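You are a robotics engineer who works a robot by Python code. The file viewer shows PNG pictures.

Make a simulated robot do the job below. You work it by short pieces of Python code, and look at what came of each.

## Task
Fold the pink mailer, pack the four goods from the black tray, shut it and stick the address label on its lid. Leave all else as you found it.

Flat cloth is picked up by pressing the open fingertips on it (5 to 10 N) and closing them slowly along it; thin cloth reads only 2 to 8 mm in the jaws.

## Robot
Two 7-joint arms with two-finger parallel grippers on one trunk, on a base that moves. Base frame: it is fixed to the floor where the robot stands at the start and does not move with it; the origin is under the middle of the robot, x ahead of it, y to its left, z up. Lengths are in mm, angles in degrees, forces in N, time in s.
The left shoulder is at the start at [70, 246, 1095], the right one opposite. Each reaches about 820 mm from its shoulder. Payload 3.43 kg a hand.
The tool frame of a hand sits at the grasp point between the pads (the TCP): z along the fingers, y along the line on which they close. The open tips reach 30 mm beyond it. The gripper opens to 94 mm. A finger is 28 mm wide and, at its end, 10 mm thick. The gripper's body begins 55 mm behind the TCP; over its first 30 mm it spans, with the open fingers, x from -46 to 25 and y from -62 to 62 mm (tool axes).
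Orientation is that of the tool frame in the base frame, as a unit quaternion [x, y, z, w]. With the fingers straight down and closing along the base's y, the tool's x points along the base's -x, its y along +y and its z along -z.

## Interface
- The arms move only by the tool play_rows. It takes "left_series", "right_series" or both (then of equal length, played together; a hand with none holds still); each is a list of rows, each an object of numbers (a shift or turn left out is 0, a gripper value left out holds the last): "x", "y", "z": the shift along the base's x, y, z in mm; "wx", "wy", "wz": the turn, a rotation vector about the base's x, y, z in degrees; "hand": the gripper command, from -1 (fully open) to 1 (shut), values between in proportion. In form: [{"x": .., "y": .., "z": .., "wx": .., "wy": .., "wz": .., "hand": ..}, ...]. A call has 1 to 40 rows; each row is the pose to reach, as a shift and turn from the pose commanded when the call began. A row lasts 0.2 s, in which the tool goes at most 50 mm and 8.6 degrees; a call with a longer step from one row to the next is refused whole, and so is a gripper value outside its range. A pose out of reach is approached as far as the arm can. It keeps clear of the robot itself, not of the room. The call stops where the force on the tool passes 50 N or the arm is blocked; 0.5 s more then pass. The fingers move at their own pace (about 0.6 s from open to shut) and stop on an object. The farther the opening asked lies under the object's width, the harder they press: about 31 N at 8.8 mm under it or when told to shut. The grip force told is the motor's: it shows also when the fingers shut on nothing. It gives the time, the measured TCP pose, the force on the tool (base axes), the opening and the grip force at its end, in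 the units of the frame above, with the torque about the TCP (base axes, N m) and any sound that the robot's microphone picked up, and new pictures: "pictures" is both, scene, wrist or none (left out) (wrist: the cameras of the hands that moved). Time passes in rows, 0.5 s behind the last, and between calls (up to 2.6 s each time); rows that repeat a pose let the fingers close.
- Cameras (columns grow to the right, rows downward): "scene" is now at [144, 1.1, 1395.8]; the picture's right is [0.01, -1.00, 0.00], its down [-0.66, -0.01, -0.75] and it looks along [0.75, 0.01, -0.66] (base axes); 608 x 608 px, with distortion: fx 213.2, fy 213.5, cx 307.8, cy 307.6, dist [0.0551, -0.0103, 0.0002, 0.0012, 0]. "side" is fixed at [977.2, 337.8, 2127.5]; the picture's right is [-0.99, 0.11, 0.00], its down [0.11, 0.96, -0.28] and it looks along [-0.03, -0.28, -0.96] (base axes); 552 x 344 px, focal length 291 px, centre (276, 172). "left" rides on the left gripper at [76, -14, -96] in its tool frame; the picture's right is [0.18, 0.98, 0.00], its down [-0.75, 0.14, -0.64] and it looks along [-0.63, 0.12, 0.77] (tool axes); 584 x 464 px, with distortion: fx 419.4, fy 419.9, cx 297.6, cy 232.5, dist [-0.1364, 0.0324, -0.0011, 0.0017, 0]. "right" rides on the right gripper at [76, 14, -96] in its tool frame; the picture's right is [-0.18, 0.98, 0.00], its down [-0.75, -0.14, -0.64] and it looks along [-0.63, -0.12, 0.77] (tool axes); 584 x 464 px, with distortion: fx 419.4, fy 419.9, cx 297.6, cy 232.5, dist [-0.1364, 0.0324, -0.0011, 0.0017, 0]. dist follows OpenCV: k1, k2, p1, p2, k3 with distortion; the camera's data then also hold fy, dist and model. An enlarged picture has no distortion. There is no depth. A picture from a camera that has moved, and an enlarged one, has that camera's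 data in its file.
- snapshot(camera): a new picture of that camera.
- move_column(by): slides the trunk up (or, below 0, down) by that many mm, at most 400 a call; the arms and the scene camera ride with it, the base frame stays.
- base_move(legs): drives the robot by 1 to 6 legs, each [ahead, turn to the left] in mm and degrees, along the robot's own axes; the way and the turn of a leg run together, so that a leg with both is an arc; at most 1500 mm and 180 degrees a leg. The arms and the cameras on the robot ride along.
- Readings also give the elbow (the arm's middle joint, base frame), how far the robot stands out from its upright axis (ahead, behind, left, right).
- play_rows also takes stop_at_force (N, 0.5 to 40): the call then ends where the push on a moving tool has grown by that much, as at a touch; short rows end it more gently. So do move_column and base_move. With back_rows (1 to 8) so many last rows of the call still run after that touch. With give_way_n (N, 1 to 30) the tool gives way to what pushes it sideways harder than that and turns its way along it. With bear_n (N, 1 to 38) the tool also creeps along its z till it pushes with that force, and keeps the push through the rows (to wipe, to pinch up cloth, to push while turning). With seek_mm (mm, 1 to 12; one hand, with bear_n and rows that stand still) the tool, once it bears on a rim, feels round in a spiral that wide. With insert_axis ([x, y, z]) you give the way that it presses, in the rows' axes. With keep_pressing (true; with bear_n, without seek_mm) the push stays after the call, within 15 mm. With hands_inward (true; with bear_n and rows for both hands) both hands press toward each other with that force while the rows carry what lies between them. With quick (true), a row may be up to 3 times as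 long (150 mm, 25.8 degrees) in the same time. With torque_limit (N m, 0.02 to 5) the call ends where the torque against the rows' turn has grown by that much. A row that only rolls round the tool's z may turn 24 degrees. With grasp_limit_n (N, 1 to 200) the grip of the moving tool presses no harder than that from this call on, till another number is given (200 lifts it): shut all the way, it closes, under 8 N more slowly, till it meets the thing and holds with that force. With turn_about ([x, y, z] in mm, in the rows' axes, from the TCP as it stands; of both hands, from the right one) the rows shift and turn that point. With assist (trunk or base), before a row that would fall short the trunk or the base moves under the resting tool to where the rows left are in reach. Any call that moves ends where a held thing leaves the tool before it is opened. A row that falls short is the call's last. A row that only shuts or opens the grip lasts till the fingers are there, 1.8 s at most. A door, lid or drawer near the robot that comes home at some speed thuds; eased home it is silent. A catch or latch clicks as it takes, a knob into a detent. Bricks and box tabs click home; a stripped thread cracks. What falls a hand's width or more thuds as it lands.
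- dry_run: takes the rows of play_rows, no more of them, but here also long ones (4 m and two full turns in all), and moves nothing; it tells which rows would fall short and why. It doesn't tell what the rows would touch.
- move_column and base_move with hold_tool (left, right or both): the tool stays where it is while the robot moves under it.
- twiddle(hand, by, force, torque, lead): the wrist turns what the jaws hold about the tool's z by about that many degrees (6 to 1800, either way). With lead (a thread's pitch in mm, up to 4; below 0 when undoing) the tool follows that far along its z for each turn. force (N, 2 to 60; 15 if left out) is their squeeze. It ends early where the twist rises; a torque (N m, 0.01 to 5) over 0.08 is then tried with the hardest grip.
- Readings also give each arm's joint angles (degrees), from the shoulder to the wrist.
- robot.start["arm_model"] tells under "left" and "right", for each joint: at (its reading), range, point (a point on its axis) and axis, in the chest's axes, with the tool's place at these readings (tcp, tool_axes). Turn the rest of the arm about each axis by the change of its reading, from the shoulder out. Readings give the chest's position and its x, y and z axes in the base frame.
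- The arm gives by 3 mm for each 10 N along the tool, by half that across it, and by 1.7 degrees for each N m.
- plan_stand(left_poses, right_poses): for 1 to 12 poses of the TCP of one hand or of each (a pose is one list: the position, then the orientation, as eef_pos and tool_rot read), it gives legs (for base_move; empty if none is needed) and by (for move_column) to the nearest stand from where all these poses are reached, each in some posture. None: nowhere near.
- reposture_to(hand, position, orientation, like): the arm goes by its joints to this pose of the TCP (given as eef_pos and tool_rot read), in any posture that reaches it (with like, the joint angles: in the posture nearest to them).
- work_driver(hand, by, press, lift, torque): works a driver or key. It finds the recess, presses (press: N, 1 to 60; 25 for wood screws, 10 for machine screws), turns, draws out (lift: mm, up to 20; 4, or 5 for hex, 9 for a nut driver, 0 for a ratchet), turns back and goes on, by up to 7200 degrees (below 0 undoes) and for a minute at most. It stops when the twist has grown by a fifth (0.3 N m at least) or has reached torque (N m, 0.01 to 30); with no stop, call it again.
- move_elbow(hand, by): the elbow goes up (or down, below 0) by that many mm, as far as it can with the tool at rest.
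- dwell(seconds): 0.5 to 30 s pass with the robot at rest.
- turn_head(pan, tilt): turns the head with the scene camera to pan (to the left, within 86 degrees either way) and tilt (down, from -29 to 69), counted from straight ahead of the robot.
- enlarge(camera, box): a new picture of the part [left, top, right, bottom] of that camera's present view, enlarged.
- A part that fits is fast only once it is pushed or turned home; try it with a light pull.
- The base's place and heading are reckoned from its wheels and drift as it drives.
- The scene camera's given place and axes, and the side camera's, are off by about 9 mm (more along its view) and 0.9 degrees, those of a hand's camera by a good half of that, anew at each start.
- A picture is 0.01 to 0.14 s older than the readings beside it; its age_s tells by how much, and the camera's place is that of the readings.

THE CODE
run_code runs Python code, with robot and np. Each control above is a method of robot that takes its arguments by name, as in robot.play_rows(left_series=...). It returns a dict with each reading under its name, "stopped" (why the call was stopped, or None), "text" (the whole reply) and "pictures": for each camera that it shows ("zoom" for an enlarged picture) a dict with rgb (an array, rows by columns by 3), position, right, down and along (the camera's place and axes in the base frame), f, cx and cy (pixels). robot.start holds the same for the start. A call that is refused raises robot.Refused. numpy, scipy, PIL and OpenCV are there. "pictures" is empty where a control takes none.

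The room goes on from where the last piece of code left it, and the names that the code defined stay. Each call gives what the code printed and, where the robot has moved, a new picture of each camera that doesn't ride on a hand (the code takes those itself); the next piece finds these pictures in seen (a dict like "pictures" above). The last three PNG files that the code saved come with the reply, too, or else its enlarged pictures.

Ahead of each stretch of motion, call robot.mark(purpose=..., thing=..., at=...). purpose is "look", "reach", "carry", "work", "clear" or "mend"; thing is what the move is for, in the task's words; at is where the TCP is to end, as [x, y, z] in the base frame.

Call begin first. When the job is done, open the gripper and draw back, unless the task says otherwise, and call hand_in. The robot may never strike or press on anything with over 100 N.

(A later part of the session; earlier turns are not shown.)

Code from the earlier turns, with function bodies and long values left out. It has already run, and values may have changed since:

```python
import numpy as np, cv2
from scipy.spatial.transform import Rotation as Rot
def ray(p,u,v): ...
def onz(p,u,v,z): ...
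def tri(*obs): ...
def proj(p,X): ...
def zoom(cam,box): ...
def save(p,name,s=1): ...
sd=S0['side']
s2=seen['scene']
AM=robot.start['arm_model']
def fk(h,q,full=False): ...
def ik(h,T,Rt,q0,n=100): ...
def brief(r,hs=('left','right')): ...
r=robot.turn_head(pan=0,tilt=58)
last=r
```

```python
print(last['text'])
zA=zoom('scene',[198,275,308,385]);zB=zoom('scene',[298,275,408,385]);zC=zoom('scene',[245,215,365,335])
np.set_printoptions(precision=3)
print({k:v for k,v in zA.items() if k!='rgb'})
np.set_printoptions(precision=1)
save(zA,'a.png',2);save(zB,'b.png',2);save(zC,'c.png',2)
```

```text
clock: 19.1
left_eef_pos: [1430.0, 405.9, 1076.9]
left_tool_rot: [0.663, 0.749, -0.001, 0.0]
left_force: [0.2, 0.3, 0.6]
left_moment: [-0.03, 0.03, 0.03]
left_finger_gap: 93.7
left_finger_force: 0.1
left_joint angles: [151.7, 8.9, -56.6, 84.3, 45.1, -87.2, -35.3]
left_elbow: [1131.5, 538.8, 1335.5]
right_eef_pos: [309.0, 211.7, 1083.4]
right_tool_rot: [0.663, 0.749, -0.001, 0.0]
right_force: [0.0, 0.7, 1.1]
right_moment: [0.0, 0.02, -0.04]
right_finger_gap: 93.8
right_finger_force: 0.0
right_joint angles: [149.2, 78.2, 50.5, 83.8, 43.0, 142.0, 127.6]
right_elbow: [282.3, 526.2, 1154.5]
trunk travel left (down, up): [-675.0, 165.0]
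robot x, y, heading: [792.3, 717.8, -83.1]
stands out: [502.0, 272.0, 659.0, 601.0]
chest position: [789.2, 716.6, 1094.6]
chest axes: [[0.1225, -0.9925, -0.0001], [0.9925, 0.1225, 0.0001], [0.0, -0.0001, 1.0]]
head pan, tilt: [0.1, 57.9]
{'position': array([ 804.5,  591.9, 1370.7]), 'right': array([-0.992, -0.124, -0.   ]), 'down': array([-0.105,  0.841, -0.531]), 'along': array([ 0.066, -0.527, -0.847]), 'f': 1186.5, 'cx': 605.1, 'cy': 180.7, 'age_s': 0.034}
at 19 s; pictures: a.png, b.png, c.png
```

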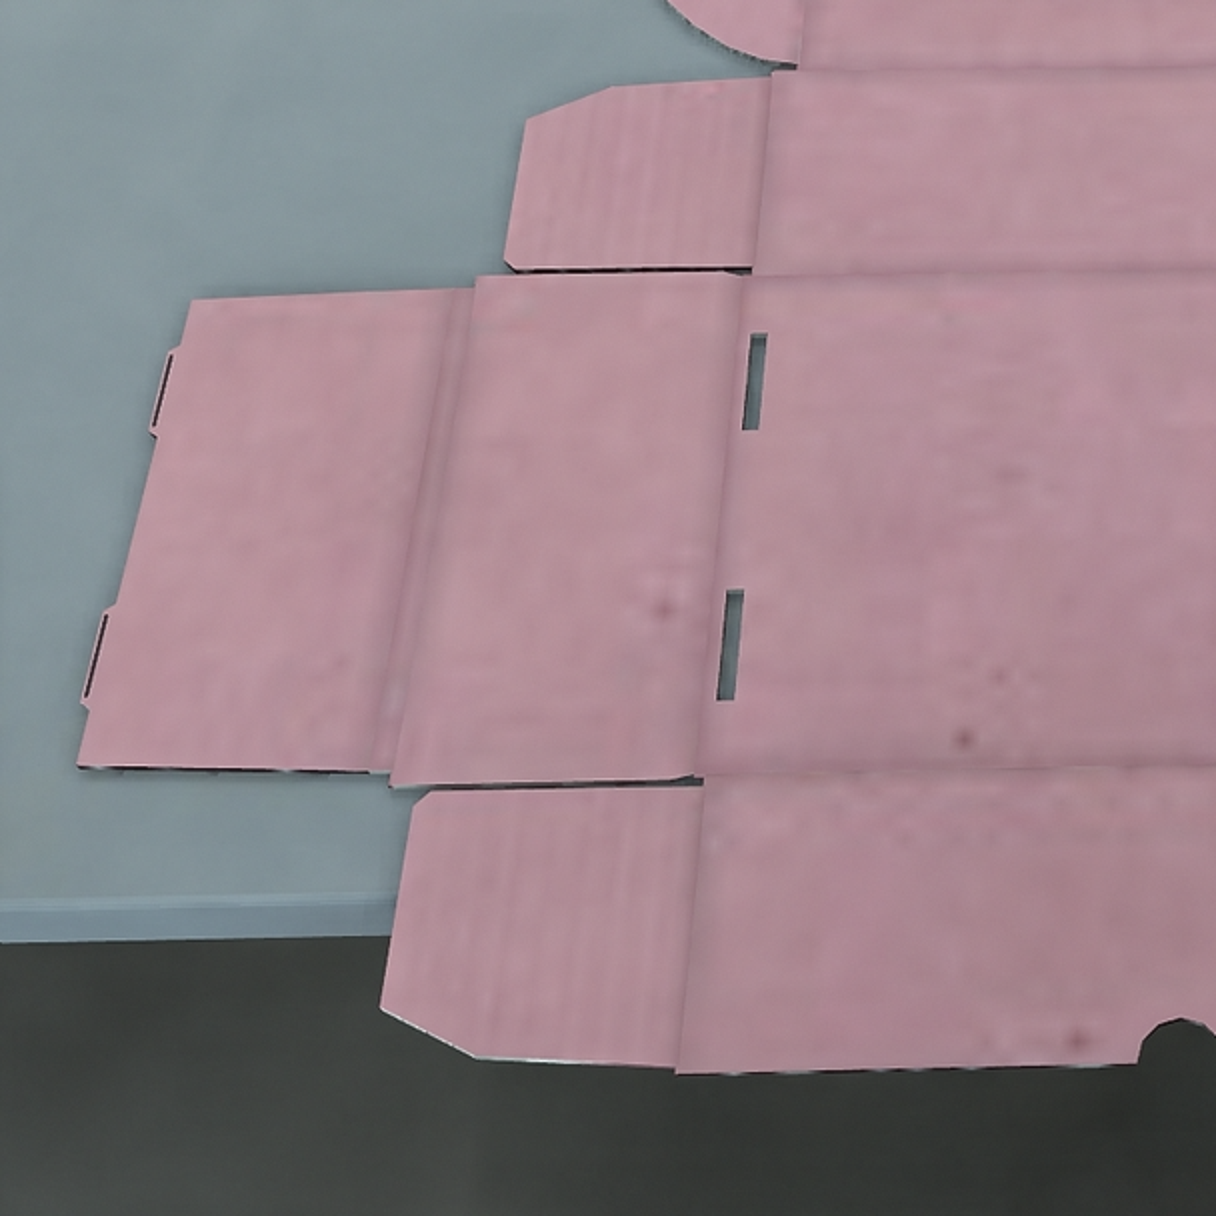

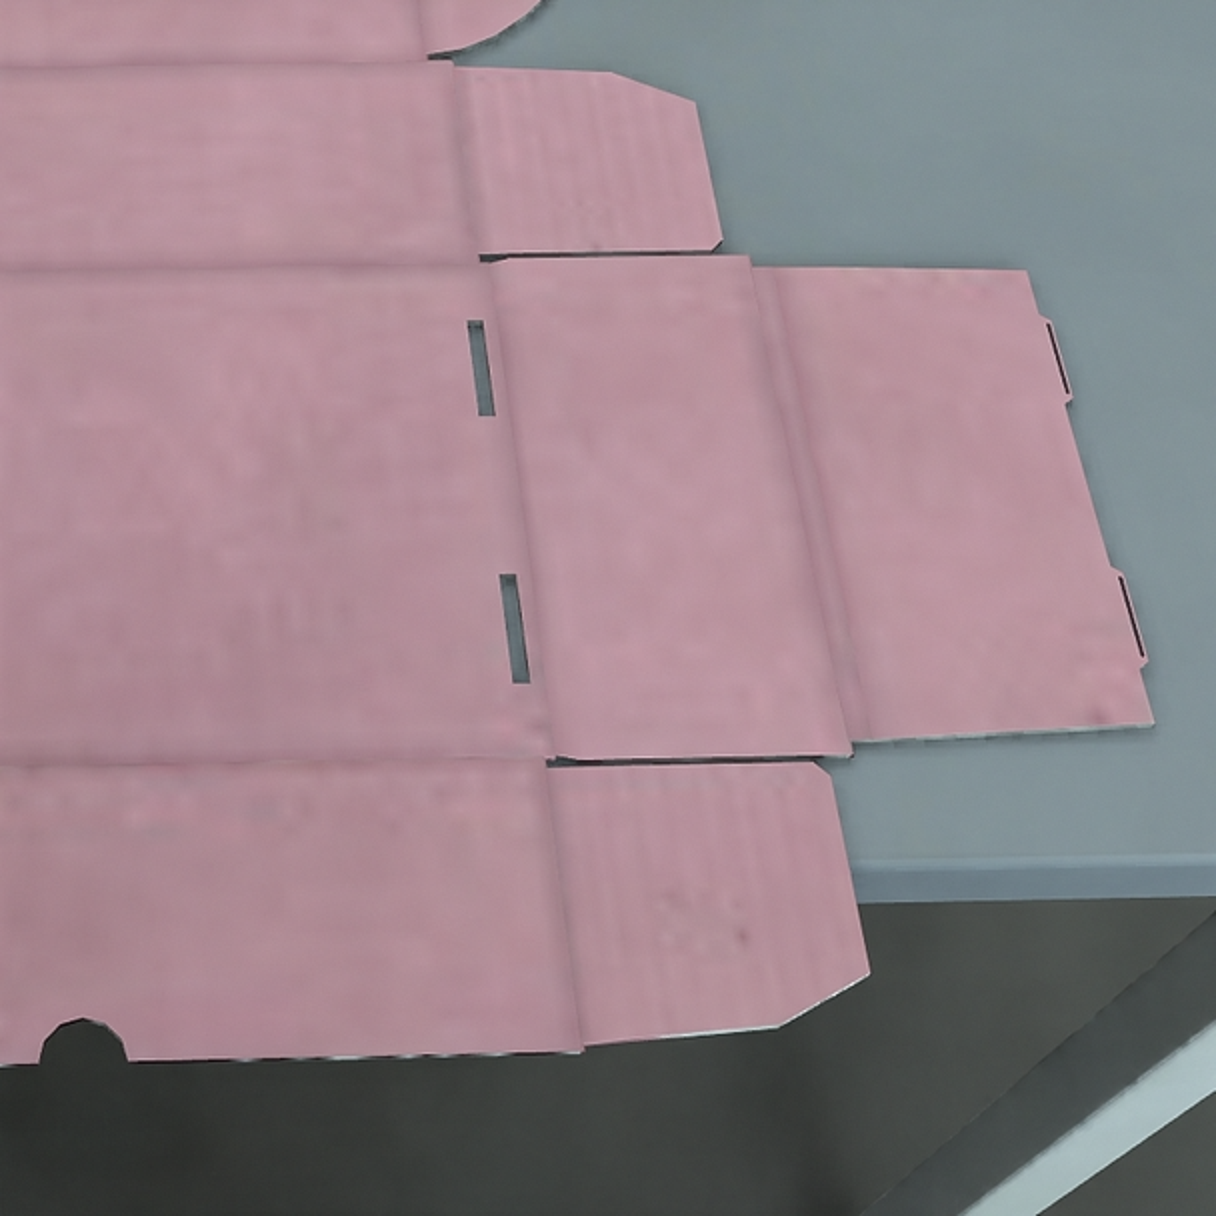

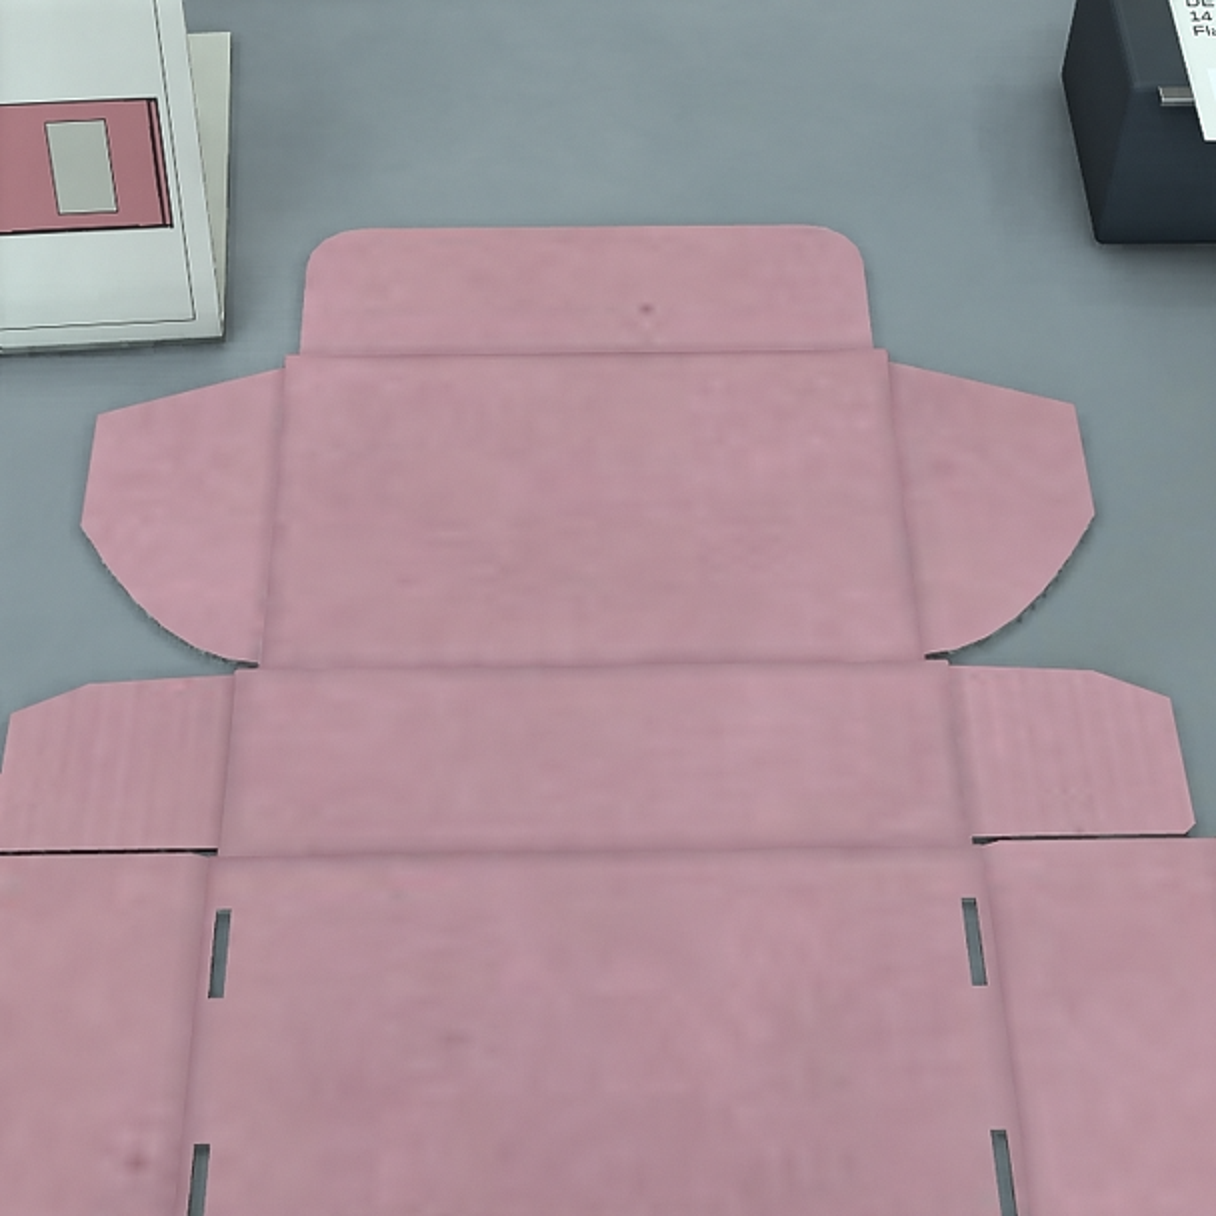

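```python
obsN={
'slLB_b':(zA,759,334),'slLB_f':(zA,750,429),'slLF_b':(zA,735,590),'slLF_f':(zA,726,699),
'slRB_b':(zB,475,321),'slRB_f':(zB,487,415),'slRF_b':(zB,508,574),'slRF_f':(zB,521,683),
'sLB':(zA,191,300),'sLF':(zA,78,766),'sRB':(zB,1028,270),'sRF':(zB,1155,724),
'oLB':(zA,476,276),'oLF':(zA,390,786),'oRB':(zB,750,256),'oRF':(zB,853,755),
'fL':(zA,676,1073),'fR':(zB,583,1050),'notch':(zB,83,1019),
'eFL1':(zA,381,1007),'eFL2':(zA,477,1057),'eFL3':(zA,414,805),'eFR1':(zB,870,973),'eFR2':(zB,779,1026),'eFR3':(zB,830,774),
'eBL1':(zA,527,120),'eBL2':(zA,610,87),'eBL3':(zA,504,260),'eBR1':(zB,695,102),'eBR2':(zB,612,72),'eBR3':(zB,722,241),
'bwL':(zA,772,72),'bwR':(zB,452,61),'bBLe':(zA,752,268),'bBRe':(zB,480,256),'bFLe':(zA,703,785),'bFRe':(zB,547,766),
'lL':(zC,286,355),'lR':(zC,887,349),'wL1':(zC,97,414),'wL2':(zC,81,524),'wR1':(zC,1075,405),'wR2':(zC,1094,514),
'hL':(zC,258,664),'hR':(zC,926,657),'tuckL':(zC,370,228),'tuckR':(zC,800,225),
'edgeL':(zA,0,905),'edgeR':(zB,1215,858)}
Q={k:onz(p,u/2-.25,v/2-.25,795) for k,(p,u,v) in obsN.items()}
C=np.mean([Q[k] for k in Q if k.startswith('sl')],0)
yl=np.mean([Q[k] for k in Q if k.startswith('slL')],0)-np.mean([Q[k] for k in Q if k.startswith('slR')],0)
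th=np.degrees(np.arctan2(yl[1],yl[0]))-90;print(C,th)
RW=Rot.from_euler('z',th,degrees=True).as_matrix()
for k in Q: print(k,RW.T@(Q[k]-C))
print('chest',RW.T@(np.array(last['chest position'])-C))
```

```text
[854.9 280.1 795. ] -81.74526529955483
slLB_b [ 57.  117.9   0. ]
slLB_f [ 25.2 117.9   0. ]
slLF_b [-25.2 117.7   0. ]
slLF_f [-57.1 117.3   0. ]
slRB_b [  56.9 -117.3    0. ]
slRB_f [  25.2 -117.5    0. ]
slRF_b [ -25. -118.    0.]
slRF_f [ -57.1 -118.     0. ]
sLB [ 72.1 284.2   0. ]
sLF [-72.6 283.3   0. ]
sRB [  71.5 -281.3    0. ]
sRF [ -72.  -282.3    0. ]
oLB [ 78.9 202.5   0. ]
oLF [-79.7 201.6   0. ]
oRB [  78.1 -200.6    0. ]
oRF [ -79.1 -201.8    0. ]
fL [-154.7  120.7    0. ]
fR [-154.  -122.3    0. ]
notch [-144.    -1.2    0. ]
eFL1 [-137.3  194.4    0. ]
eFL2 [-150.   169.2    0. ]
eFL3 [-85.  194.6   0. ]
eFR1 [-136.4 -195.4    0. ]
eFR2 [-149.1 -170.7    0. ]
eFR3 [ -84.2 -194.9    0. ]
eBL1 [136.4 195.2   0. ]
eBL2 [148.8 171.3   0. ]
eBL3 [ 84.4 195.1   0. ]
eBR1 [ 135.7 -193.     0. ]
eBR2 [ 148. -169.    0.]
eBR3 [  83.6 -193.2    0. ]
bwL [153.7 121.8   0. ]
bwR [ 153.3 -119.9    0. ]
bBLe [ 80.2 121.9   0. ]
bBRe [  79.7 -121.1    0. ]
bFLe [-81.  121.1   0. ]
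bFRe [ -80.6 -122.1    0. ]
lL [305.2 114.7   0. ]
lR [ 304.  -111.5    0. ]
wL1 [275.7 182.3   0. ]
wL2 [221.4 181.9   0. ]
wR1 [ 273.2 -178.6    0. ]
wR2 [ 219.1 -178.5    0. ]
hL [156.4 114.4   0. ]
hR [ 155.  -112.7    0. ]
tuckL [375.5  86.4   0. ]
tuckR [373.9 -82.8   0. ]
edgeL [-109.5  294.1    0. ]
edgeR [-108.7 -288.3    0. ]
chest [-441.4   -2.4  299.6]
at 19 s; pictures: none, as the robot has not moved
```

```python
O=np.array([C[0],C[1],793.]); TH=th
def setW(o,t):
    global O,TH,RW
    O=np.array(o,float);TH=t;RW=Rot.from_euler('z',t,degrees=True).as_matrix()
setW(O,TH)
def w2b(p): return O+RW@np.array(p,float)
def b2w(p): return RW.T@(np.array(p,float)-O)
def Rx(a): return Rot.from_euler('x',a,degrees=True).as_matrix()
def Ry(a): return Rot.from_euler('y',a,degrees=True).as_matrix()
def Rz(a): return Rot.from_euler('z',a,degrees=True).as_matrix()
def unit(v): v=np.array(v,float);return v/np.linalg.norm(v)
def Rzx(z,x):
    z=unit(z);x=np.array(x,float);x=unit(x-z*(x@z));return np.stack([x,np.cross(z,x),z],1)
def Rzy(z,y):
    z=unit(z);y=np.array(y,float);y=unit(y-z*(y@z));return np.stack([np.cross(y,z),y,z],1)
def meas(h,r=None):
    r=r or last
    return b2w(r[h+'_eef_pos']),RW.T@Rot.from_quat(r[h+'_tool_rot']).as_matrix()
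def w2c(p,R,dz=0,dx=0):
    A=np.array(last['chest axes']);c=np.array(last['chest position'])+[0,0,dz]+A[0]*dx
    return A@(w2b(p)-c),A@RW@R
rng=np.random.default_rng(0)
def iks(h,p,R,n=30,dz=0,dx=0):
    T,Rt=w2c(p,R,dz,dx);lo,hi=np.array(AM[h]['range']).T;out=[]
    for i in range(n):
        q,e,pts=ik(h,T,Rt,lo+(hi-lo)*rng.uniform(.1,.9,7),60)
        if e<1: out.append((round(float(np.min(np.minimum(q-lo,hi-q)))),q,pts[3]))
    return sorted(out,key=lambda x:-x[0])
def track(h,poses,q0,dz=0,dx=0,pr=True):
    q=np.array(q0,float);lo,hi=np.array(AM[h]['range']).T
    for p,R in poses:
        T,Rt=w2c(p,R,dz,dx);q,e,pts=ik(h,T,Rt,q)
        if pr: print(np.round(p),'q',np.round(q),'err %.0f'%e,'elbow',np.round(pts[3]))
    return q
print(meas('left'),meas('right'))
Rf=Rzx([np.cos(np.radians(25)),np.sin(np.radians(25)),0],[0,-1,0])
for o in iks('right',[-140,-50,0],Rf)[:8]: print(o)
print()
for o in iks('right',[-80,-50,62],Ry(90)@Rf)[:8]: print(o)
```

```text
(array([-41.9, 587.2, 283.9]), array([[-1.,  0.,  0.],
       [ 0.,  1., -0.],
       [-0., -0., -1.]])) (array([ -10.7, -550.1,  290.4]), array([[-1.,  0.,  0.],
       [ 0.,  1., -0.],
       [-0., -0., -1.]]))
(16, array([  74.4,   13.5,   28.7,  127.6, -105.5,  146.8,  155.9]), array([ 337.4, -299.7, -101.3]))
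(11, array([  57.4,   34.5,   45.1,  127.7,  153. , -113.9,   59.4]), array([ 269.7, -392.8, -152.5]))
(9, array([  58.8,   33.2,   43.7,  127.7,  155.2, -116. ,   61.1]), array([ 275.7, -387.7, -149.3]))
(9, array([-37.8,  31.2, 138.4, 127.7,  72.3, -30.6,  29.6]), array([ -70.4, -379.5, -217.2]))
(3, array([  62.4,   29.8,   40.2,  127.7,  161. , -121.4,   66. ]), array([ 290.5, -373.6, -140.6]))
(3, array([  34.5,   46.3,   67.4,  127.7, -102.8,   90.2,  168.9]), array([ 185.2, -436.6, -187.4]))
(3, array([  62.4,   29.8,   40.2,  127.7,  161. , -121.4,   66. ]), array([ 290.5, -373.6, -140.6]))

(16, array([ 66.9,  48.1,  99.9, 128.5, -77.5, -81.9,   9.9]), array([ 269.7, -442.2,  -79.6]))
(16, array([ 80.6,  48.6,  86.6, 128.5, -76.3, -72. ,   7.7]), array([ 280.3, -443.9,  -36.6]))
(16, array([120.3,  35.9,  48.2, 128.5, -66. , -38.7,  -4.8]), array([ 293.7, -397.9,  107.9]))
(16, array([136.6,  18.7,  32.9, 128.5, -35.1, -18.7, -35.3]), array([ 279.9, -323.9,  186. ]))
(16, array([125.5,  31.6,  43.2, 128.5, -61.5, -32.6,  -9.6]), array([ 291.8, -380.6,  132. ]))
(16, array([143. ,   8. ,  27.2, 128.5,  12.9, -15.1, -79.3]), array([ 264.7, -273. ,  214.7]))
(16, array([139. ,  14.9,  30.7, 128.5, -20.6, -16.2, -48.9]), array([ 275. , -306.1,  197.7]))
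(16, array([109.9,  42. ,  58.1, 128.5,  83.3,  49.1, 154.9]), array([ 293.5, -421.1,   64.3]))
at 19 s; pictures: none, as the robot has not moved
```

```python
def front_pose(a,yaw=25,Y=-50,r=63,xs=-1):
    R0=Rzx([np.cos(np.radians(yaw)),np.sin(np.radians(yaw)),0],[0,xs,0])
    return np.array([-79,0,1.])+Ry(a)@np.array([-r,Y,0]),Ry(a)@R0
def best_path(h,poses,n=40,dz=0,dx=0,top=4):
    lo,hi=np.array(AM[h]['range']).T;res=[]
    for m,q,el in iks(h,*poses[0],n=n,dz=dz,dx=dx):
        qs=[q];ok=True;els=[el]
        for p,R in poses[1:]:
            T,Rt=w2c(p,R,dz,dx);q,e,pts=ik(h,T,Rt,q)
            if e>1: ok=False;break
            qs.append(q);els.append(pts[3])
        if ok:
            qs=np.array(qs);res.append((np.min(np.minimum(qs-lo,hi-qs)),np.abs(np.diff(qs,axis=0)).sum(),qs,np.array(els)))
    res.sort(key=lambda x:x[1]-5*min(x[0],15))
    for m,l,qs,els in res[:top]:
        print('margin %.0f len %.0f'%(m,l),np.round(qs[0]),np.round(qs[len(qs)//2]),np.round(qs[-1]),'elb',np.round(els[0]),np.round(els[-1]))
    if not res: print('none')
    return res
for yaw,Y,xs in [(25,-50,-1),(10,-30,-1),(0,-30,-1),(10,-30,1)]:
    print(yaw,Y,xs);res=best_path('right',[front_pose(a,yaw,Y,63,xs) for a in range(0,101,10)],top=3)
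def bear_pose(al,be,psi,cam=1,ra=48,rb=48):
    a=Rx(al)@np.array([0,1.,0]);b=np.array([1.,0,0]);Rb=Ry(-be)
    p=np.array([79,0,1.])+Rb@(np.array([0,121.5,0])+a*ra+b*rb)
    z=-(a*np.cos(np.radians(psi))+b*np.sin(np.radians(psi)))
    return p,Rb@Rzx(z,b*cam)
for psi,cam in [(25,1),(35,-1),(15,1)]:
    seq=[bear_pose(30,0,psi,cam)]+[bear_pose(30-30*b/120,b,psi,cam) for b in range(15,121,15)]+[bear_pose(0,105,psi,cam)]+[bear_pose(a,90,psi+(70-psi)*a/120,cam) for a in range(0,121,15)]
    print(psi,cam);best_path('left',seq,top=3)
```

```text
25 -50 -1
none
10 -30 -1
none
0 -30 -1
margin 5 len 340 [  42.   20.   60.  118. -124.  154.  125.] [ 52.  25.  89. 139. -46. 147. 126.] [ 51.  19. 119. 110.   1. 156. 101.] elb [ 245. -322. -220.] [ 298. -315. -168.]
margin 3 len 348 [  21.   28.   78.  118. -117.  123.  141.] [ 22.  21. 107. 139. -71. 147.  99.] [ 49.  18. 121. 110.  -6. 161.  95.] elb [ 160. -354. -255.] [ 293. -310. -175.]
10 -30 1
none
25 1
margin 4 len 1009 [ 66.  28. 106.  39.  90. 122. -48.] [  29.   58.  138.   97.  108.   66. -113.] [ 55.  32. 114. 113.  -8. 136.  46.] elb [ 319.  356. -103.] [ 289.  378. -139.]
margin 3 len 1010 [ 63.  27. 114.  39.  82. 125. -49.] [  29.   58.  138.   97.  107.   66. -113.] [ 55.  32. 114. 113.  -8. 136.  45.] elb [ 316.  354. -111.] [ 288.  378. -141.]
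margin 3 len 1010 [ 63.  27. 113.  39.  83. 124. -49.] [  29.   58.  138.   97.  107.   66. -113.] [ 55.  32. 114. 113.  -8. 136.  45.] elb [ 317.  354. -110.] [ 288.  378. -141.]
35 -1
none
15 1
margin 12 len 1019 [ 68.  39.  97.  56. 113.  97. -34.] [  38.   60.  124.   91.  128.   67. -130.] [ 62.  35. 106. 113.   3. 129.  55.] elb [296. 407. -89.] [ 299.  387. -111.]
margin 12 len 1020 [ 69.  39.  94.  56. 114.  97. -35.] [  39.   60.  122.   91.  130.   66. -130.] [ 64.  35. 105. 113.   5. 127.  56.] elb [297. 407. -85.] [ 301.  388. -105.]
margin 3 len 1003 [ 57.  36. 120.  56.  92. 105. -32.] [  27.   55.  139.   91.  116.   72. -125.] [ 53.  32. 116. 113. -11. 138.  43.] elb [ 285.  397. -125.] [ 286.  375. -146.]
at 19 s; pictures: none, as the robot has not moved
```

```python
def ik(h,T,Rt,q0,n=60,ns=12):
    q=np.array(q0,float);lo,hi=np.array(AM[h]['range']).T
    for i in range(n):
        t,R,pts,axs=fk(h,q,True)
        e=np.r_[T-t,200*Rot.from_matrix(Rt@R.T).as_rotvec()]
        if np.linalg.norm(e)<.3 and i>ns:break
        J=np.array([np.r_[np.cross(a,t-p),200*a] for p,a in zip(pts,axs)]).T
        Ji=J.T@np.linalg.inv(J@J.T+100*np.eye(6))
        dq=np.degrees(Ji@e);dq*=min(1,10/max(1e-9,np.abs(dq).max()))
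        if i<ns:
            g=np.exp(-(q-lo)/18)-np.exp(-(hi-q)/18);nv=np.linalg.svd(J)[2][-1]
            dq+=nv*np.clip(12*(nv@g),-2.5,2.5)
        q=np.clip(q+dq,lo+2,hi-2)
    return q,np.linalg.norm(e),pts
CMD={h:meas(h) for h in('left','right')}
def mkrow(h,p,R,hand=None):
    p0,R0=CMD[h];d=RW@(np.array(p,float)-p0);w=RW@Rot.from_matrix(R@R0.T).as_rotvec(degrees=True)
    row=dict(x=d[0],y=d[1],z=d[2],wx=w[0],wy=w[1],wz=w[2]);row={k:round(float(v),3) for k,v in row.items()}
    if hand is not None: row['hand']=float(np.clip(hand,-1,1))
    return row
def dry(h,poses):
    r=robot.dry_run(**{h+'_series':[mkrow(h,x[0],x[1]) for x in poses]});print(r['text']);return r
for yaw,Y,xs in [(25,-50,-1),(10,-30,-1)]:
    print(yaw,Y,xs);res=best_path('right',[front_pose(a,yaw,Y,63,xs) for a in range(0,101,10)],n=20,top=4)
p,R=front_pose(0)
r=dry('right',[(np.array([-150,-330,150]),Ry(45)@Rzx([1,.3,0],[0,-1,0])),(p+[-60,-25,0],R)]+[front_pose(a) for a in range(0,101,10)])
print(r.keys())
```

```text
25 -50 -1
none
10 -30 -1
none
right hand would fall short: row 1, 2, 3, 4, 5, 6, 7, 8, 9, 10, 11, 12, 13 (row 1: joint 4 at its end (1 is at the shoulder); short by 112.0 mm and 40.0 degrees; another posture of the arm reaches the last pose; with assist the robot looks for a place from which the rows are in reach)
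dict_keys(['stopped', 'text', 'right hand would fall short', 'pictures'])
at 19 s; pictures: scene, side
```

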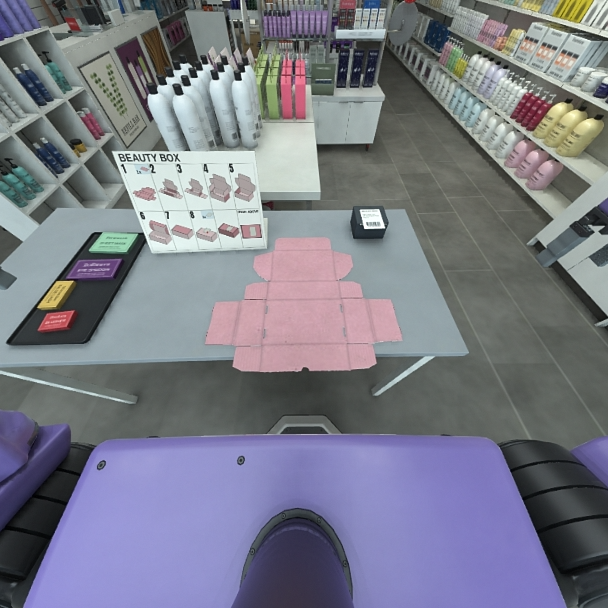

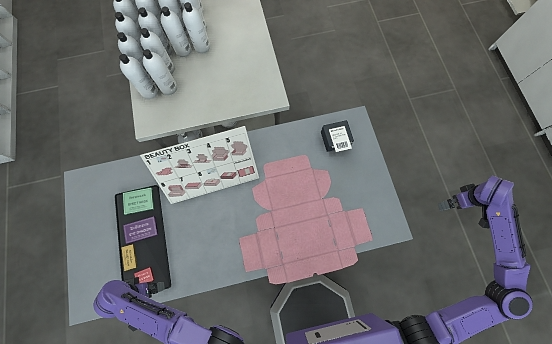

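```python
import time
t0=time.time()
for dz,dx in [(130,0),(0,-100),(100,-60)]:
  for yaw,Y,xs in [(15,-50,-1),(15,-50,1)]:
    print('dz',dz,'dx',dx,yaw,Y,xs);res=best_path('right',[front_pose(a,yaw,Y,63,xs) for a in range(0,101,10)],n=14,top=3,dz=dz,dx=dx)
print(time.time()-t0)
```

```text
dz 130 dx 0 15 -50 -1
none
dz 130 dx 0 15 -50 1
margin 13 len 373 [   1.   33.   96.   97. -119.   82.    4.] [ 28.  44.  91. 131. -35.  84. -26.] [ 57.  37.  94. 108.  50.  86. -46.] elb [  79. -380. -258.] [ 281. -395. -134.]
margin 13 len 387 [  -4.   32.  102.   97. -121.   77.    7.] [ 26.  44.  93. 131. -35.  84. -27.] [ 56.  36.  95. 108.  49.  87. -46.] elb [  59. -377. -260.] [ 280. -395. -136.]
margin 13 len 388 [  37.   24.   53.   97. -107.  120.   -8.] [ 52.  41.  69. 131. -31.  87. -10.] [ 67.  36.  83. 108.  58.  78. -41.] elb [ 220. -343. -230.] [ 299. -394. -101.]
dz 0 dx -100 15 -50 -1
margin 2 len 745 [  98.  -21.   18.  119.  -54.  149. -163.] [ 127.   14.   38.  134.   16.   54. -141.] [131.  -1.  24.  94.  14. -52. -58.] elb [ 338. -134.   11.] [ 305. -227.  171.]
dz 0 dx -100 15 -50 1
margin 8 len 415 [ 71.  25.  46. 119. -85. 121. -10.] [ 83.  42.  74. 134.   5.  81. -13.] [ 89.  31.  82.  94.  79.  87. -55.] elb [ 318. -351. -109.] [ 333. -371.   -9.]
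margin 8 len 498 [-19.  25. 135. 119. -99.  39.  -8.] [ 46.  42. 106. 134.  -8.  94. -41.] [ 78.  31.  96.  94.  66.  98. -58.] elb [   1. -348. -264.] [ 327. -372.  -52.]
dz 100 dx -60 15 -50 -1
none
dz 100 dx -60 15 -50 1
margin 16 len 438 [ 58.  16.  39. 102. -93. 130.  -6.] [ 71.  38.  64. 128. -15.  80.  -4.] [ 79.  32.  78.  98.  73.  75. -48.] elb [ 299. -306. -170.] [ 325. -375.  -56.]
margin 16 len 484 [ 67.   1.  25. 102. -87. 148.  -6.] [ 75.  37.  60. 128. -14.  79.   0.] [ 81.  31.  75.  98.  76.  73. -48.] elb [ 327. -236. -136.] [ 327. -373.  -48.]
margin 2 len 523 [ 74. -21.  10. 102. -69. 160.   5.] [ 78.  35.  58. 128. -13.  79.   3.] [ 83.  31.  73.  98.  77.  72. -47.] elb [ 321. -137. -100.] [ 329. -372.  -42.]
8.797777891159058
at 19 s; pictures: none, as the robot has not moved
```

```python
for dz in (80,):
    print('R');resR=best_path('right',[front_pose(a,12,-50,63,1) for a in range(0,101,10)],n=20,top=4,dz=dz)
    psi=15
    seq=[bear_pose(30,0,psi,1)]+[bear_pose(30-30*b/120,b,psi,1) for b in range(15,121,15)]+[bear_pose(0,105,psi,1)]+[bear_pose(a,90,psi+(70-psi)*a/120,1) for a in range(0,121,15)]
    print('L');resL=best_path('left',seq,n=20,top=4,dz=dz)
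    print(np.round(resL[0][2]))
    print(np.round(resR[0][2]))
```

```text
R
margin 6 len 406 [  50.   19.   43.  108. -109.  142.  -25.] [ 56.  40.  73. 138. -29. 100. -18.] [ 69.  36.  89. 112.  56.  90. -42.] elb [ 271. -320. -198.] [ 303. -395.  -91.]
margin 6 len 425 [ -18.   31.  116.  108. -123.   67.    2.] [ 22.  41. 101. 138. -38.  98. -40.] [ 58.  36. 101. 112.  45. 100. -48.] elb [   4. -374. -253.] [ 286. -391. -130.]
margin 2 len 463 [  57.    9.   34.  108. -114.  162.  -34.] [ 62.  38.  68. 138. -27.  99. -13.] [ 72.  36.  86. 112.  58.  87. -41.] elb [ 300. -277. -176.] [ 307. -394.  -80.]
L
none
Traceback (most recent call last):
  File "code16", line 7, in <module>
    print(np.round(resL[0][2]))
                   ~~~~^^^
IndexError: list index out of range
at 19 s; pictures: none, as the robot has not moved
```

```python
for yaw,Y in[(12,-50),(22,-40)]:
    print(yaw,Y)
    for o in iks('right',*front_pose(0,yaw,Y,63,1),n=25)[:25:3]: print(o)
for dz in (0,30):
  for psi in (15,22):
    seq=[bear_pose(30,0,psi,1)]+[bear_pose(30-30*b/120,b,psi,1) for b in range(15,121,15)]+[bear_pose(0,105,psi,1)]+[bear_pose(a,90,psi+(70-psi)*a/120,1) for a in range(0,121,15)]
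    print('L',dz,psi);resL=best_path('left',seq,n=14,top=3,dz=dz)
    if resL and dz==0 and psi==15: print(np.round(resL[0][2]))
```

```text
12 -50
(19, array([  35.5,   36.2,   64.7,  124.7, -108.8,  115.8,  -27.7]), array([ 204.4, -395.6, -210.4]))
(19, array([  51.5,   27.4,   49.9,  124.7, -111. ,  136.9,  -34.7]), array([ 267.4, -359.3, -181.3]))
(4, array([ 166.1,  142.3,  -68.8,  124.7, -113.1,   70.9,  -13.7]), array([  21.3, -401.5, -241.2]))
22 -40
(18, array([  46. ,   37. ,   55.8,  126.5, -103. ,  108.5,  -18.9]), array([ 235.5, -400.7, -182.7]))
(18, array([   1. ,   44.9,   99.2,  126.5,  112.1,  -69.9, -151.5]), array([  78.5, -429.9, -225.5]))
(2, array([ 151.5,  145. ,  -52.5,  126.5, -115.1,   44.1,    0.5]), array([ -33.8, -393.1, -228.8]))
L 0 15
margin 12 len 1041 [ 69.  39.  94.  56. 115.  97. -35.] [  44.   62.  115.   91.  134.   65. -132.] [ 81.  36.  87. 113.  25. 112.  72.] elb [298. 407. -84.] [317. 394. -41.]
margin 12 len 1043 [ 74.  39.  84.  56. 123.  94. -37.] [  44.   62.  115.   91.  134.   65. -132.] [ 81.  36.  87. 113.  25. 112.  72.] elb [303. 406. -69.] [317. 394. -41.]
margin 12 len 1079 [ 86.  36.  59.  56. 145.  91. -44.] [  44.   62.  115.   91.  134.   65. -132.] [ 81.  36.  87. 113.  25. 112.  72.] elb [318. 396. -31.] [317. 394. -41.]
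[[  69.   39.   94.   56.  115.   97.  -35.]
 [  66.   47.   98.   69.  118.   84.  -40.]
 [  62.   53.  102.   78.  122.   74.  -50.]
 [  58.   57.  105.   84.  126.   67.  -63.]
 [  53.   60.  109.   88.  130.   63.  -79.]
 [  49.   62.  112.   91.  134.   60.  -96.]
 [  44.   63.  115.   93.  137.   59. -114.]
 [  41.   63.  117.   94.  138.   59. -131.]
 [  37.   64.  121.   95.  137.   59. -147.]
 [  44.   62.  115.   91.  134.   65. -132.]
 [  50.   58.  111.   85.  132.   72. -119.]
 [  48.   68.  110.  102.  134.   44.  -99.]
 [  59.   75.   96.  117.  114.   20.  -59.]
 [  65.   75.   90.  127.   40.   26.   21.]
 [  65.   70.   91.  132.   17.   52.   41.]
 [  70.   61.   88.  132.   11.   77.   49.]
 [  76.   51.   87.  128.   11.   95.   56.]
 [  79.   42.   86.  121.   17.  106.   64.]
 [  81.   36.   87.  113.   25.  112.   72.]]
L 0 22
margin 13 len 1072 [ 57.  28. 127.  45.  74. 123. -44.] [  50.   64.  110.   95.  131.   59. -124.] [ 83.  36.  85. 113.  27. 110.  74.] elb [ 303.  362. -130.] [319. 393. -32.]
L 30 15
margin 14 len 1081 [ 80.  34.  65.  51. 140.  92. -45.] [  41.   59.  116.   87.  133.   66. -136.] [ 74.  36.  89. 111.  19. 111.  71.] elb [318. 387. -58.] [312. 392. -68.]
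margin 14 len 1099 [ 84.  32.  55.  51. 149.  91. -48.] [  41.   59.  116.   87.  133.   66. -136.] [ 74.  36.  89. 111.  19. 111.  71.] elb [324. 380. -44.] [312. 392. -68.]
L 30 22
margin 15 len 1051 [ 64.  28. 103.  38.  97. 115. -48.] [  46.   62.  111.   92.  130.   59. -128.] [ 77.  36.  86. 111.  22. 109.  74.] elb [ 316.  356. -111.] [315. 392. -58.]
margin 15 len 1065 [ 61.  27. 114.  38.  86. 118. -48.] [  46.   62.  111.   92.  130.   59. -128.] [ 77.  36.  86. 111.  22. 109.  74.] elb [ 312.  353. -122.] [315. 392. -58.]
margin 15 len 1091 [ 81.  25.  54.  38. 142. 107. -56.] [  46.   62.  111.   92.  130.   59. -128.] [ 77.  36.  86. 111.  22. 109.  74.] elb [336. 347. -62.] [315. 392. -58.]
at 19 s; pictures: none, as the robot has not moved
```

```python
from scipy.interpolate import PchipInterpolator
from scipy.spatial.transform import Slerp
HAND={'left':-1.,'right':-1.}
def G(gap): return 1-2*gap/94.
def path(h,wps,v=40,w=7.5,n=None,ease=True,start=None):
    """wps: (p,R[,hand]); smooth rows from the commanded pose"""
    p0,R0=start[:2] if start else CMD[h];g=start[2] if start else HAND[h]
    ps=[np.array(p0,float)];Rs=[R0];gs=[g]
    for x in wps:
        ps.append(np.array(x[0],float));Rs.append(x[1]);g=x[2] if len(x)>2 and x[2] is not None else g;gs.append(g)
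    ps=np.array(ps);RR=Rot.from_matrix(Rs)
    seg=[max(np.linalg.norm(ps[i+1]-ps[i])/v,np.degrees((RR[i+1]*RR[i].inv()).magnitude())/w,1e-2) for i in range(len(ps)-1)]
    s=np.r_[0,np.cumsum(seg)];f=PchipInterpolator(s,ps);sl=Slerp(s,RR)
    N=n or max(1,int(np.ceil(s[-1]+(1.2 if ease and s[-1]>2 else 0))))
    while True:
        st=np.ones(N)
        if ease and N>3: st[0]=.5;st[-1]=.4
        ts=np.clip(np.cumsum(st)/st.sum()*s[-1],0,s[-1])
        out=[(f(t),sl(t).as_matrix(),float(np.interp(t,s,gs))) for t in ts]
        pp=np.array([p0]+[o[0] for o in out]);rr=Rot.from_matrix([R0]+[o[1] for o in out])
        if np.linalg.norm(np.diff(pp,axis=0),axis=1).max()<49 and np.degrees((rr[1:]*rr[:-1].inv()).magnitude()).max()<8.4: return out
        N+=1
def hold(x,n): return [x]*n
def cur(h): return (CMD[h][0].copy(),CMD[h][1].copy(),HAND[h])
def rep(r,hs=('left','right')):
    s='t=%.1f stop=%s'%(r['clock'],r['stopped'])
    for h in hs:
        p,R=meas(h,r);e=np.degrees(Rot.from_matrix(R@CMD[h][1].T).as_rotvec())
        s+='\n %s p %s dp %s dw %s F %s M %s gap %.1f gf %.1f q %s'%(h,p,p-CMD[h][0],e,RW.T@np.array(r[h+'_force']),np.round(RW.T@np.array(r[h+'_moment']),2).tolist(),r[h+'_finger_gap'],r[h+'_finger_force'],np.round(r[h+'_joint angles']).astype(int).tolist())
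    known=('clock','left_','right_','trunk travel','robot x','stands out','chest ','head pan')
    ex=[l for l in r['text'].split('\n') if l and not l.startswith(known)]
    print(s,*ex,sep='\n ')
def play(L=None,R=None,quiet=False,**kw):
    global last
    ser={h:s for h,s in(('left',L),('right',R)) if s};N=max(len(s) for s in ser.values())
    ser={h:list(s)+[s[-1]]*(N-len(s)) for h,s in ser.items()}
    for i in range(0,N,40):
        a={h+'_series':[mkrow(h,*x) for x in s[i:i+40]] for h,s in ser.items()}
        r=robot.play_rows(**a,**kw);last=r
        for h,s in ser.items():
            x=s[i:i+40][-1]
            if len(x)>2 and x[2] is not None: HAND[h]=x[2]
            CMD[h]=meas(h,r) if (r['stopped'] or 'bear_n' in kw or 'give_way_n' in kw) else (np.array(x[0],float),x[1])
        if r['stopped']: break
    if not quiet: rep(r)
    return r
def dry(h,poses):
    k=int(np.ceil(len(poses)/40));ps=poses[::-1][::k][::-1]
    r=robot.dry_run(**{h+'_series':[mkrow(h,x[0],x[1]) for x in ps]});print(h,len(poses),'rows:',r['text'])
pG,RG=front_pose(0,22,-60,68,1)
pre=pG-RG[:,2]*55
mid=Slerp([0,1],Rot.from_matrix([CMD['right'][1],RG]))
appR=path('right',[([-130,-400,120],Rz(20)@mid(.55).as_matrix()),([-205,-230,15],Rz(20)@RG),(pre,RG)])
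dry('right',appR+[(pG,RG)])
q=track('right',[x[:2] for x in appR],last['right_joint angles'])
pE,RE=bear_pose(27,0,15,1)
print(pE,RE)
for o in iks('left',pE,RE,n=20)[::3]: print(o)
```

```text
right 20 rows: right hand would fall short: row 17, 18, 19, 20 (row 17: joint 2, 5 at its end (1 is at the shoulder); short by 37.0 mm and 6.0 degrees; another posture of the arm reaches the last pose; with assist the robot looks for a place from which the rows are in reach)
[ -20. -541.  277.] q [139.  84.  63.  88.  41. 143. 129.] err 0 elbow [ 118. -531.   35.]
[ -39. -522.  250.] q [129.  92.  74.  96.  49. 137. 138.] err 0 elbow [  89. -537.    5.]
[ -56. -502.  225.] q [123. 100.  78. 103.  60. 127. 147.] err 0 elbow [  57. -537.  -16.]
[ -74. -482.  200.] q [121. 107.  77. 110.  69. 118. 153.] err 0 elbow [  25. -532.  -34.]
[ -90. -461.  177.] q [119. 114.  75. 115.  77. 109. 157.] err 0 elbow [  -7. -522.  -52.]
[-105. -439.  155.] q [117. 121.  73. 120.  85. 100. 159.] err 0 elbow [ -38. -509.  -63.]
[-120. -417.  135.] q [111. 127.  72. 125.  94.  89. 159.] err 0 elbow [ -67. -496.  -61.]
[-133. -395.  116.] q [101. 130.  71. 128. 107.  77. 156.] err 0 elbow [ -90. -485.  -41.]
[-148. -372.   96.] q [ 90. 132.  69. 131. 121.  64. 150.] err 0 elbow [-104. -479.  -11.]
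[-163. -349.   77.] q [ 84. 134.  63. 134. 133.  55. 142.] err 0 elbow [-111. -474.    4.]
[-177. -325.   59.] q [ 85. 135.  53. 135. 140.  51. 133.] err 0 elbow [-120. -467.   -2.]
[-189. -300.   42.] q [ 89. 137.  42. 135. 145.  49. 126.] err 0 elbow [-130. -456.  -19.]
[-199. -273.   28.] q [ 94. 140.  30. 135. 148.  49. 119.] err 0 elbow [-140. -444.  -40.]
[-204. -245.   18.] q [ 99. 143.  19. 133. 151.  48. 112.] err 0 elbow [-147. -430.  -63.]
[-205. -214.   12.] q [103. 145.   9. 134. 156.  44. 105.] err 0 elbow [-152. -416.  -81.]
[-205. -178.    7.] q [106. 145.  -1. 135. 162.  37.  94.] err 15 elbow [-150. -412.  -94.]
[-203. -139.    3.] q [109. 145. -11. 134. 162.  33.  84.] err 51 elbow [-147. -408. -107.]
[-200.  -98.    1.] q [112. 145. -19. 132. 162.  32.  74.] err 94 elbow [-145. -404. -117.]
[-198.  -81.    1.] q [113. 145. -22. 131. 162.  32.  70.] err 112 elbow [-144. -403. -120.]
[127.  164.3  22.8] [[ 1.   0.  -0.3]
 [-0.2 -0.5 -0.9]
 [-0.1  0.9 -0.4]]
(47, array([ 65.4,  38.4,  99.5,  54.2, 112.2,  99.4, -37.3]), array([294.8, 403.2, -97.3]))
at 19 s; pictures: scene, side
```

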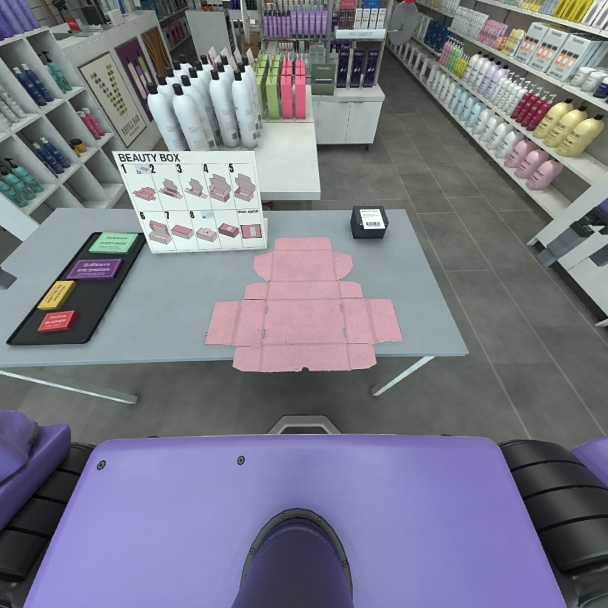

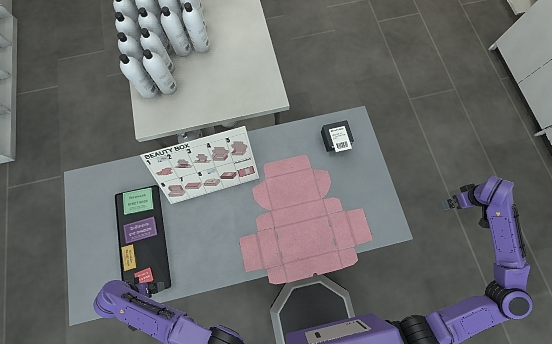

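```python
def c2w(T,Rt=None,dz=0):
    A=np.array(last['chest axes']);c=np.array(last['chest position'])+[0,0,dz]
    p=b2w(A.T@T+c)
    return p if Rt is None else (p,RW.T@A.T@Rt)
def hand_pts(h,p,R,gap=94):
    cy=-14 if h=='left' else 14;g=gap/2
    L=[(x,s*y,30) for x in(-14,14) for s in(-1,1) for y in(g,g+10)]+[(x,y,z) for x in(-25,25) for y in(-max(50,g+15),max(50,g+15)) for z in(-55,-85)]+[(-46,y,z) for y in(-18,18) for z in(-55,-100)]+[(76+x,cy+y,-96+z) for x in(-18,22) for y in(-20,20) for z in(-25,10)]
    return p+np.array(L,float)@R.T
def jpath(h,q0,q1,n=12):
    out=[]
    for t in np.linspace(0,1,n+1):
        q=np.array(q0)*(1-t)+np.array(q1)*t;T,Rt,pts,_=fk(h,q,True);p,R=c2w(T,Rt);hp=hand_pts(h,p,R)
        print('%.2f'%t,np.round(p),'z',np.round(R[:,2],1),'low',np.round(hp[hp[:,2].argmin()]),'maxX %.0f'%hp[:,0].max(),'wrist',np.round(c2w(pts[5])),'elb',np.round(c2w(pts[3])));out.append((p,R))
    return out
RpreR=Rz(10)@RG;ppreR=np.array([-215,-150,4.])
qR=track('right',[(ppreR,RpreR)],[40,37,60,126,-105,110,-22])
jR=jpath('right',last['right_joint angles'],qR)
track('right',[(pre,RG),(pG,RG)],qR)
ppreL=pE+[-10,110,70]
qL=track('left',[(ppreL,RE)],[65,38,99,54,112,99,-37])
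jL=jpath('left',last['left_joint angles'],qL)
```

```text
[-215. -150.    4.] q [  53.   66.   35.  135. -125.   94.    3.] err 0 elbow [ 162. -503. -101.]
0.00 [ -11. -549.  290.] z [-0. -0. -1.] low [   4. -493.  260.] maxX 35 wrist [ -11. -549.  480.] elb [-325. -530.  362.]
0.08 [  -5. -579.  240.] z [-0.1 -0.3 -0.9] low [  -8. -533.  193.] maxX 55 wrist [  16. -520.  419.] elb [-314. -529.  357.]
0.17 [   1. -603.  203.] z [-0.2 -0.6 -0.8] low [ -23. -575.  148.] maxX 68 wrist [  31. -491.  353.] elb [-303. -527.  349.]
0.25 [  10. -615.  175.] z [-0.1 -0.8 -0.6] low [ -32. -610.  124.] maxX 85 wrist [  32. -462.  285.] elb [-293. -526.  340.]
0.33 [  24. -611.  149.] z [ 0.  -0.9 -0.4] low [ -28. -630.  113.] maxX 89 wrist [  20. -434.  219.] elb [-284. -525.  328.]
0.42 [  38. -588.  121.] z [ 0.2 -1.  -0.2] low [  39. -523.   85.] maxX 102 wrist [  -5. -406.  156.] elb [-277. -523.  315.]
0.50 [  47. -547.   89.] z [ 0.5 -0.9 -0.1] low [  20. -496.   43.] maxX 112 wrist [ -42. -380.  101.] elb [-272. -521.  301.]
0.58 [  44. -490.   52.] z [ 0.7 -0.7 -0. ] low [  28. -427.   -6.] maxX 103 wrist [ -89. -354.   55.] elb [-268. -520.  285.]
0.67 [  24. -422.   16.] z [ 0.9 -0.5 -0. ] low [ -18. -381.  -48.] maxX 71 wrist [-143. -330.   20.] elb [-268. -518.  268.]
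0.75 [ -16. -347.  -12.] z [ 1.  -0.2 -0. ] low [ -72. -335.  -76.] maxX 19 wrist [-201. -308.   -3.] elb [-269. -516.  251.]
0.83 [ -72. -274.  -27.] z [ 1.   0.1 -0.1] low [-131. -288.  -89.] maxX -37 wrist [-261. -287.  -13.] elb [-274. -514.  234.]
0.92 [-141. -206.  -22.] z [ 0.9  0.3 -0.1] low [-191. -243.  -83.] maxX -103 wrist [-321. -268.  -11.] elb [-281. -511.  217.]
1.00 [-215. -150.    4.] z [0.8 0.5 0. ] low [-300. -174.  -58.] maxX -182 wrist [-376. -251.    4.] elb [-290. -509.  201.]
[-198.  -81.    1.] q [  36.   47.   55.  131. -117.  107.  -19.] err 0 elbow [ 180. -443. -184.]
[-147.  -60.    1.] q [  41.   44.   60.  128. -105.  102.  -16.] err 0 elbow [ 206. -429. -182.]
[117. 274.  93.] q [ 74.  50.  95.  55. 110. 116. -46.] err 0 elbow [270. 451. -54.]
0.00 [-41. 587. 283.] z [ 0. -0. -1.] low [-54. 644. 253.] maxX 5 wrist [-42. 587. 473.] elb [-217.  308.  542.]
0.08 [ 68. 545. 221.] z [ 0.2 -0.1 -1. ] low [ 62. 600. 186.] maxX 101 wrist [ 25. 555. 406.] elb [-188.  321.  518.]
0.17 [157. 491. 171.] z [ 0.4 -0.1 -0.9] low [153. 542. 129.] maxX 186 wrist [ 74. 514. 341.] elb [-165.  332.  491.]
0.25 [222. 441. 133.] z [ 0.6 -0.1 -0.8] low [218. 484.  84.] maxX 263 wrist [108. 469. 283.] elb [-146.  342.  463.]
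0.33 [266. 403. 104.] z [ 0.7 -0.1 -0.7] low [258. 436.  48.] maxX 316 wrist [131. 424. 236.] elb [-131.  352.  434.]
0.42 [288. 380.  76.] z [ 0.7 -0.  -0.7] low [274. 399.  14.] maxX 346 wrist [145. 383. 202.] elb [-122.  362.  404.]
0.50 [288. 368.  45.] z [ 0.7  0.1 -0.7] low [268. 369. -18.] maxX 351 wrist [155. 352. 179.] elb [-117.  372.  376.]
0.58 [270. 357.  13.] z [ 0.6  0.1 -0.8] low [245. 338. -45.] maxX 336 wrist [163. 332. 167.] elb [-115.  382.  349.]
0.67 [238. 340. -13.] z [ 0.4  0.1 -0.9] low [197. 326. -63.] maxX 301 wrist [169. 325. 163.] elb [-118.  393.  324.]
0.75 [199. 316. -24.] z [ 0.1 -0.1 -1. ] low [155. 280. -57.] maxX 282 wrist [174. 334. 164.] elb [-125.  405.  300.]
0.83 [163. 289. -10.] z [-0.1 -0.4 -0.9] low [176. 331. -59.] maxX 274 wrist [176. 356. 167.] elb [-134.  417.  280.]
0.92 [135. 271.  30.] z [-0.2 -0.6 -0.7] low [129. 296. -30.] maxX 261 wrist [174. 392. 172.] elb [-147.  429.  262.]
1.00 [117. 274.  93.] z [-0.3 -0.9 -0.4] low [123. 271.  27.] maxX 243 wrist [166. 438. 176.] elb [-162.  442.  248.]
at 19 s; pictures: none, as the robot has not moved
```

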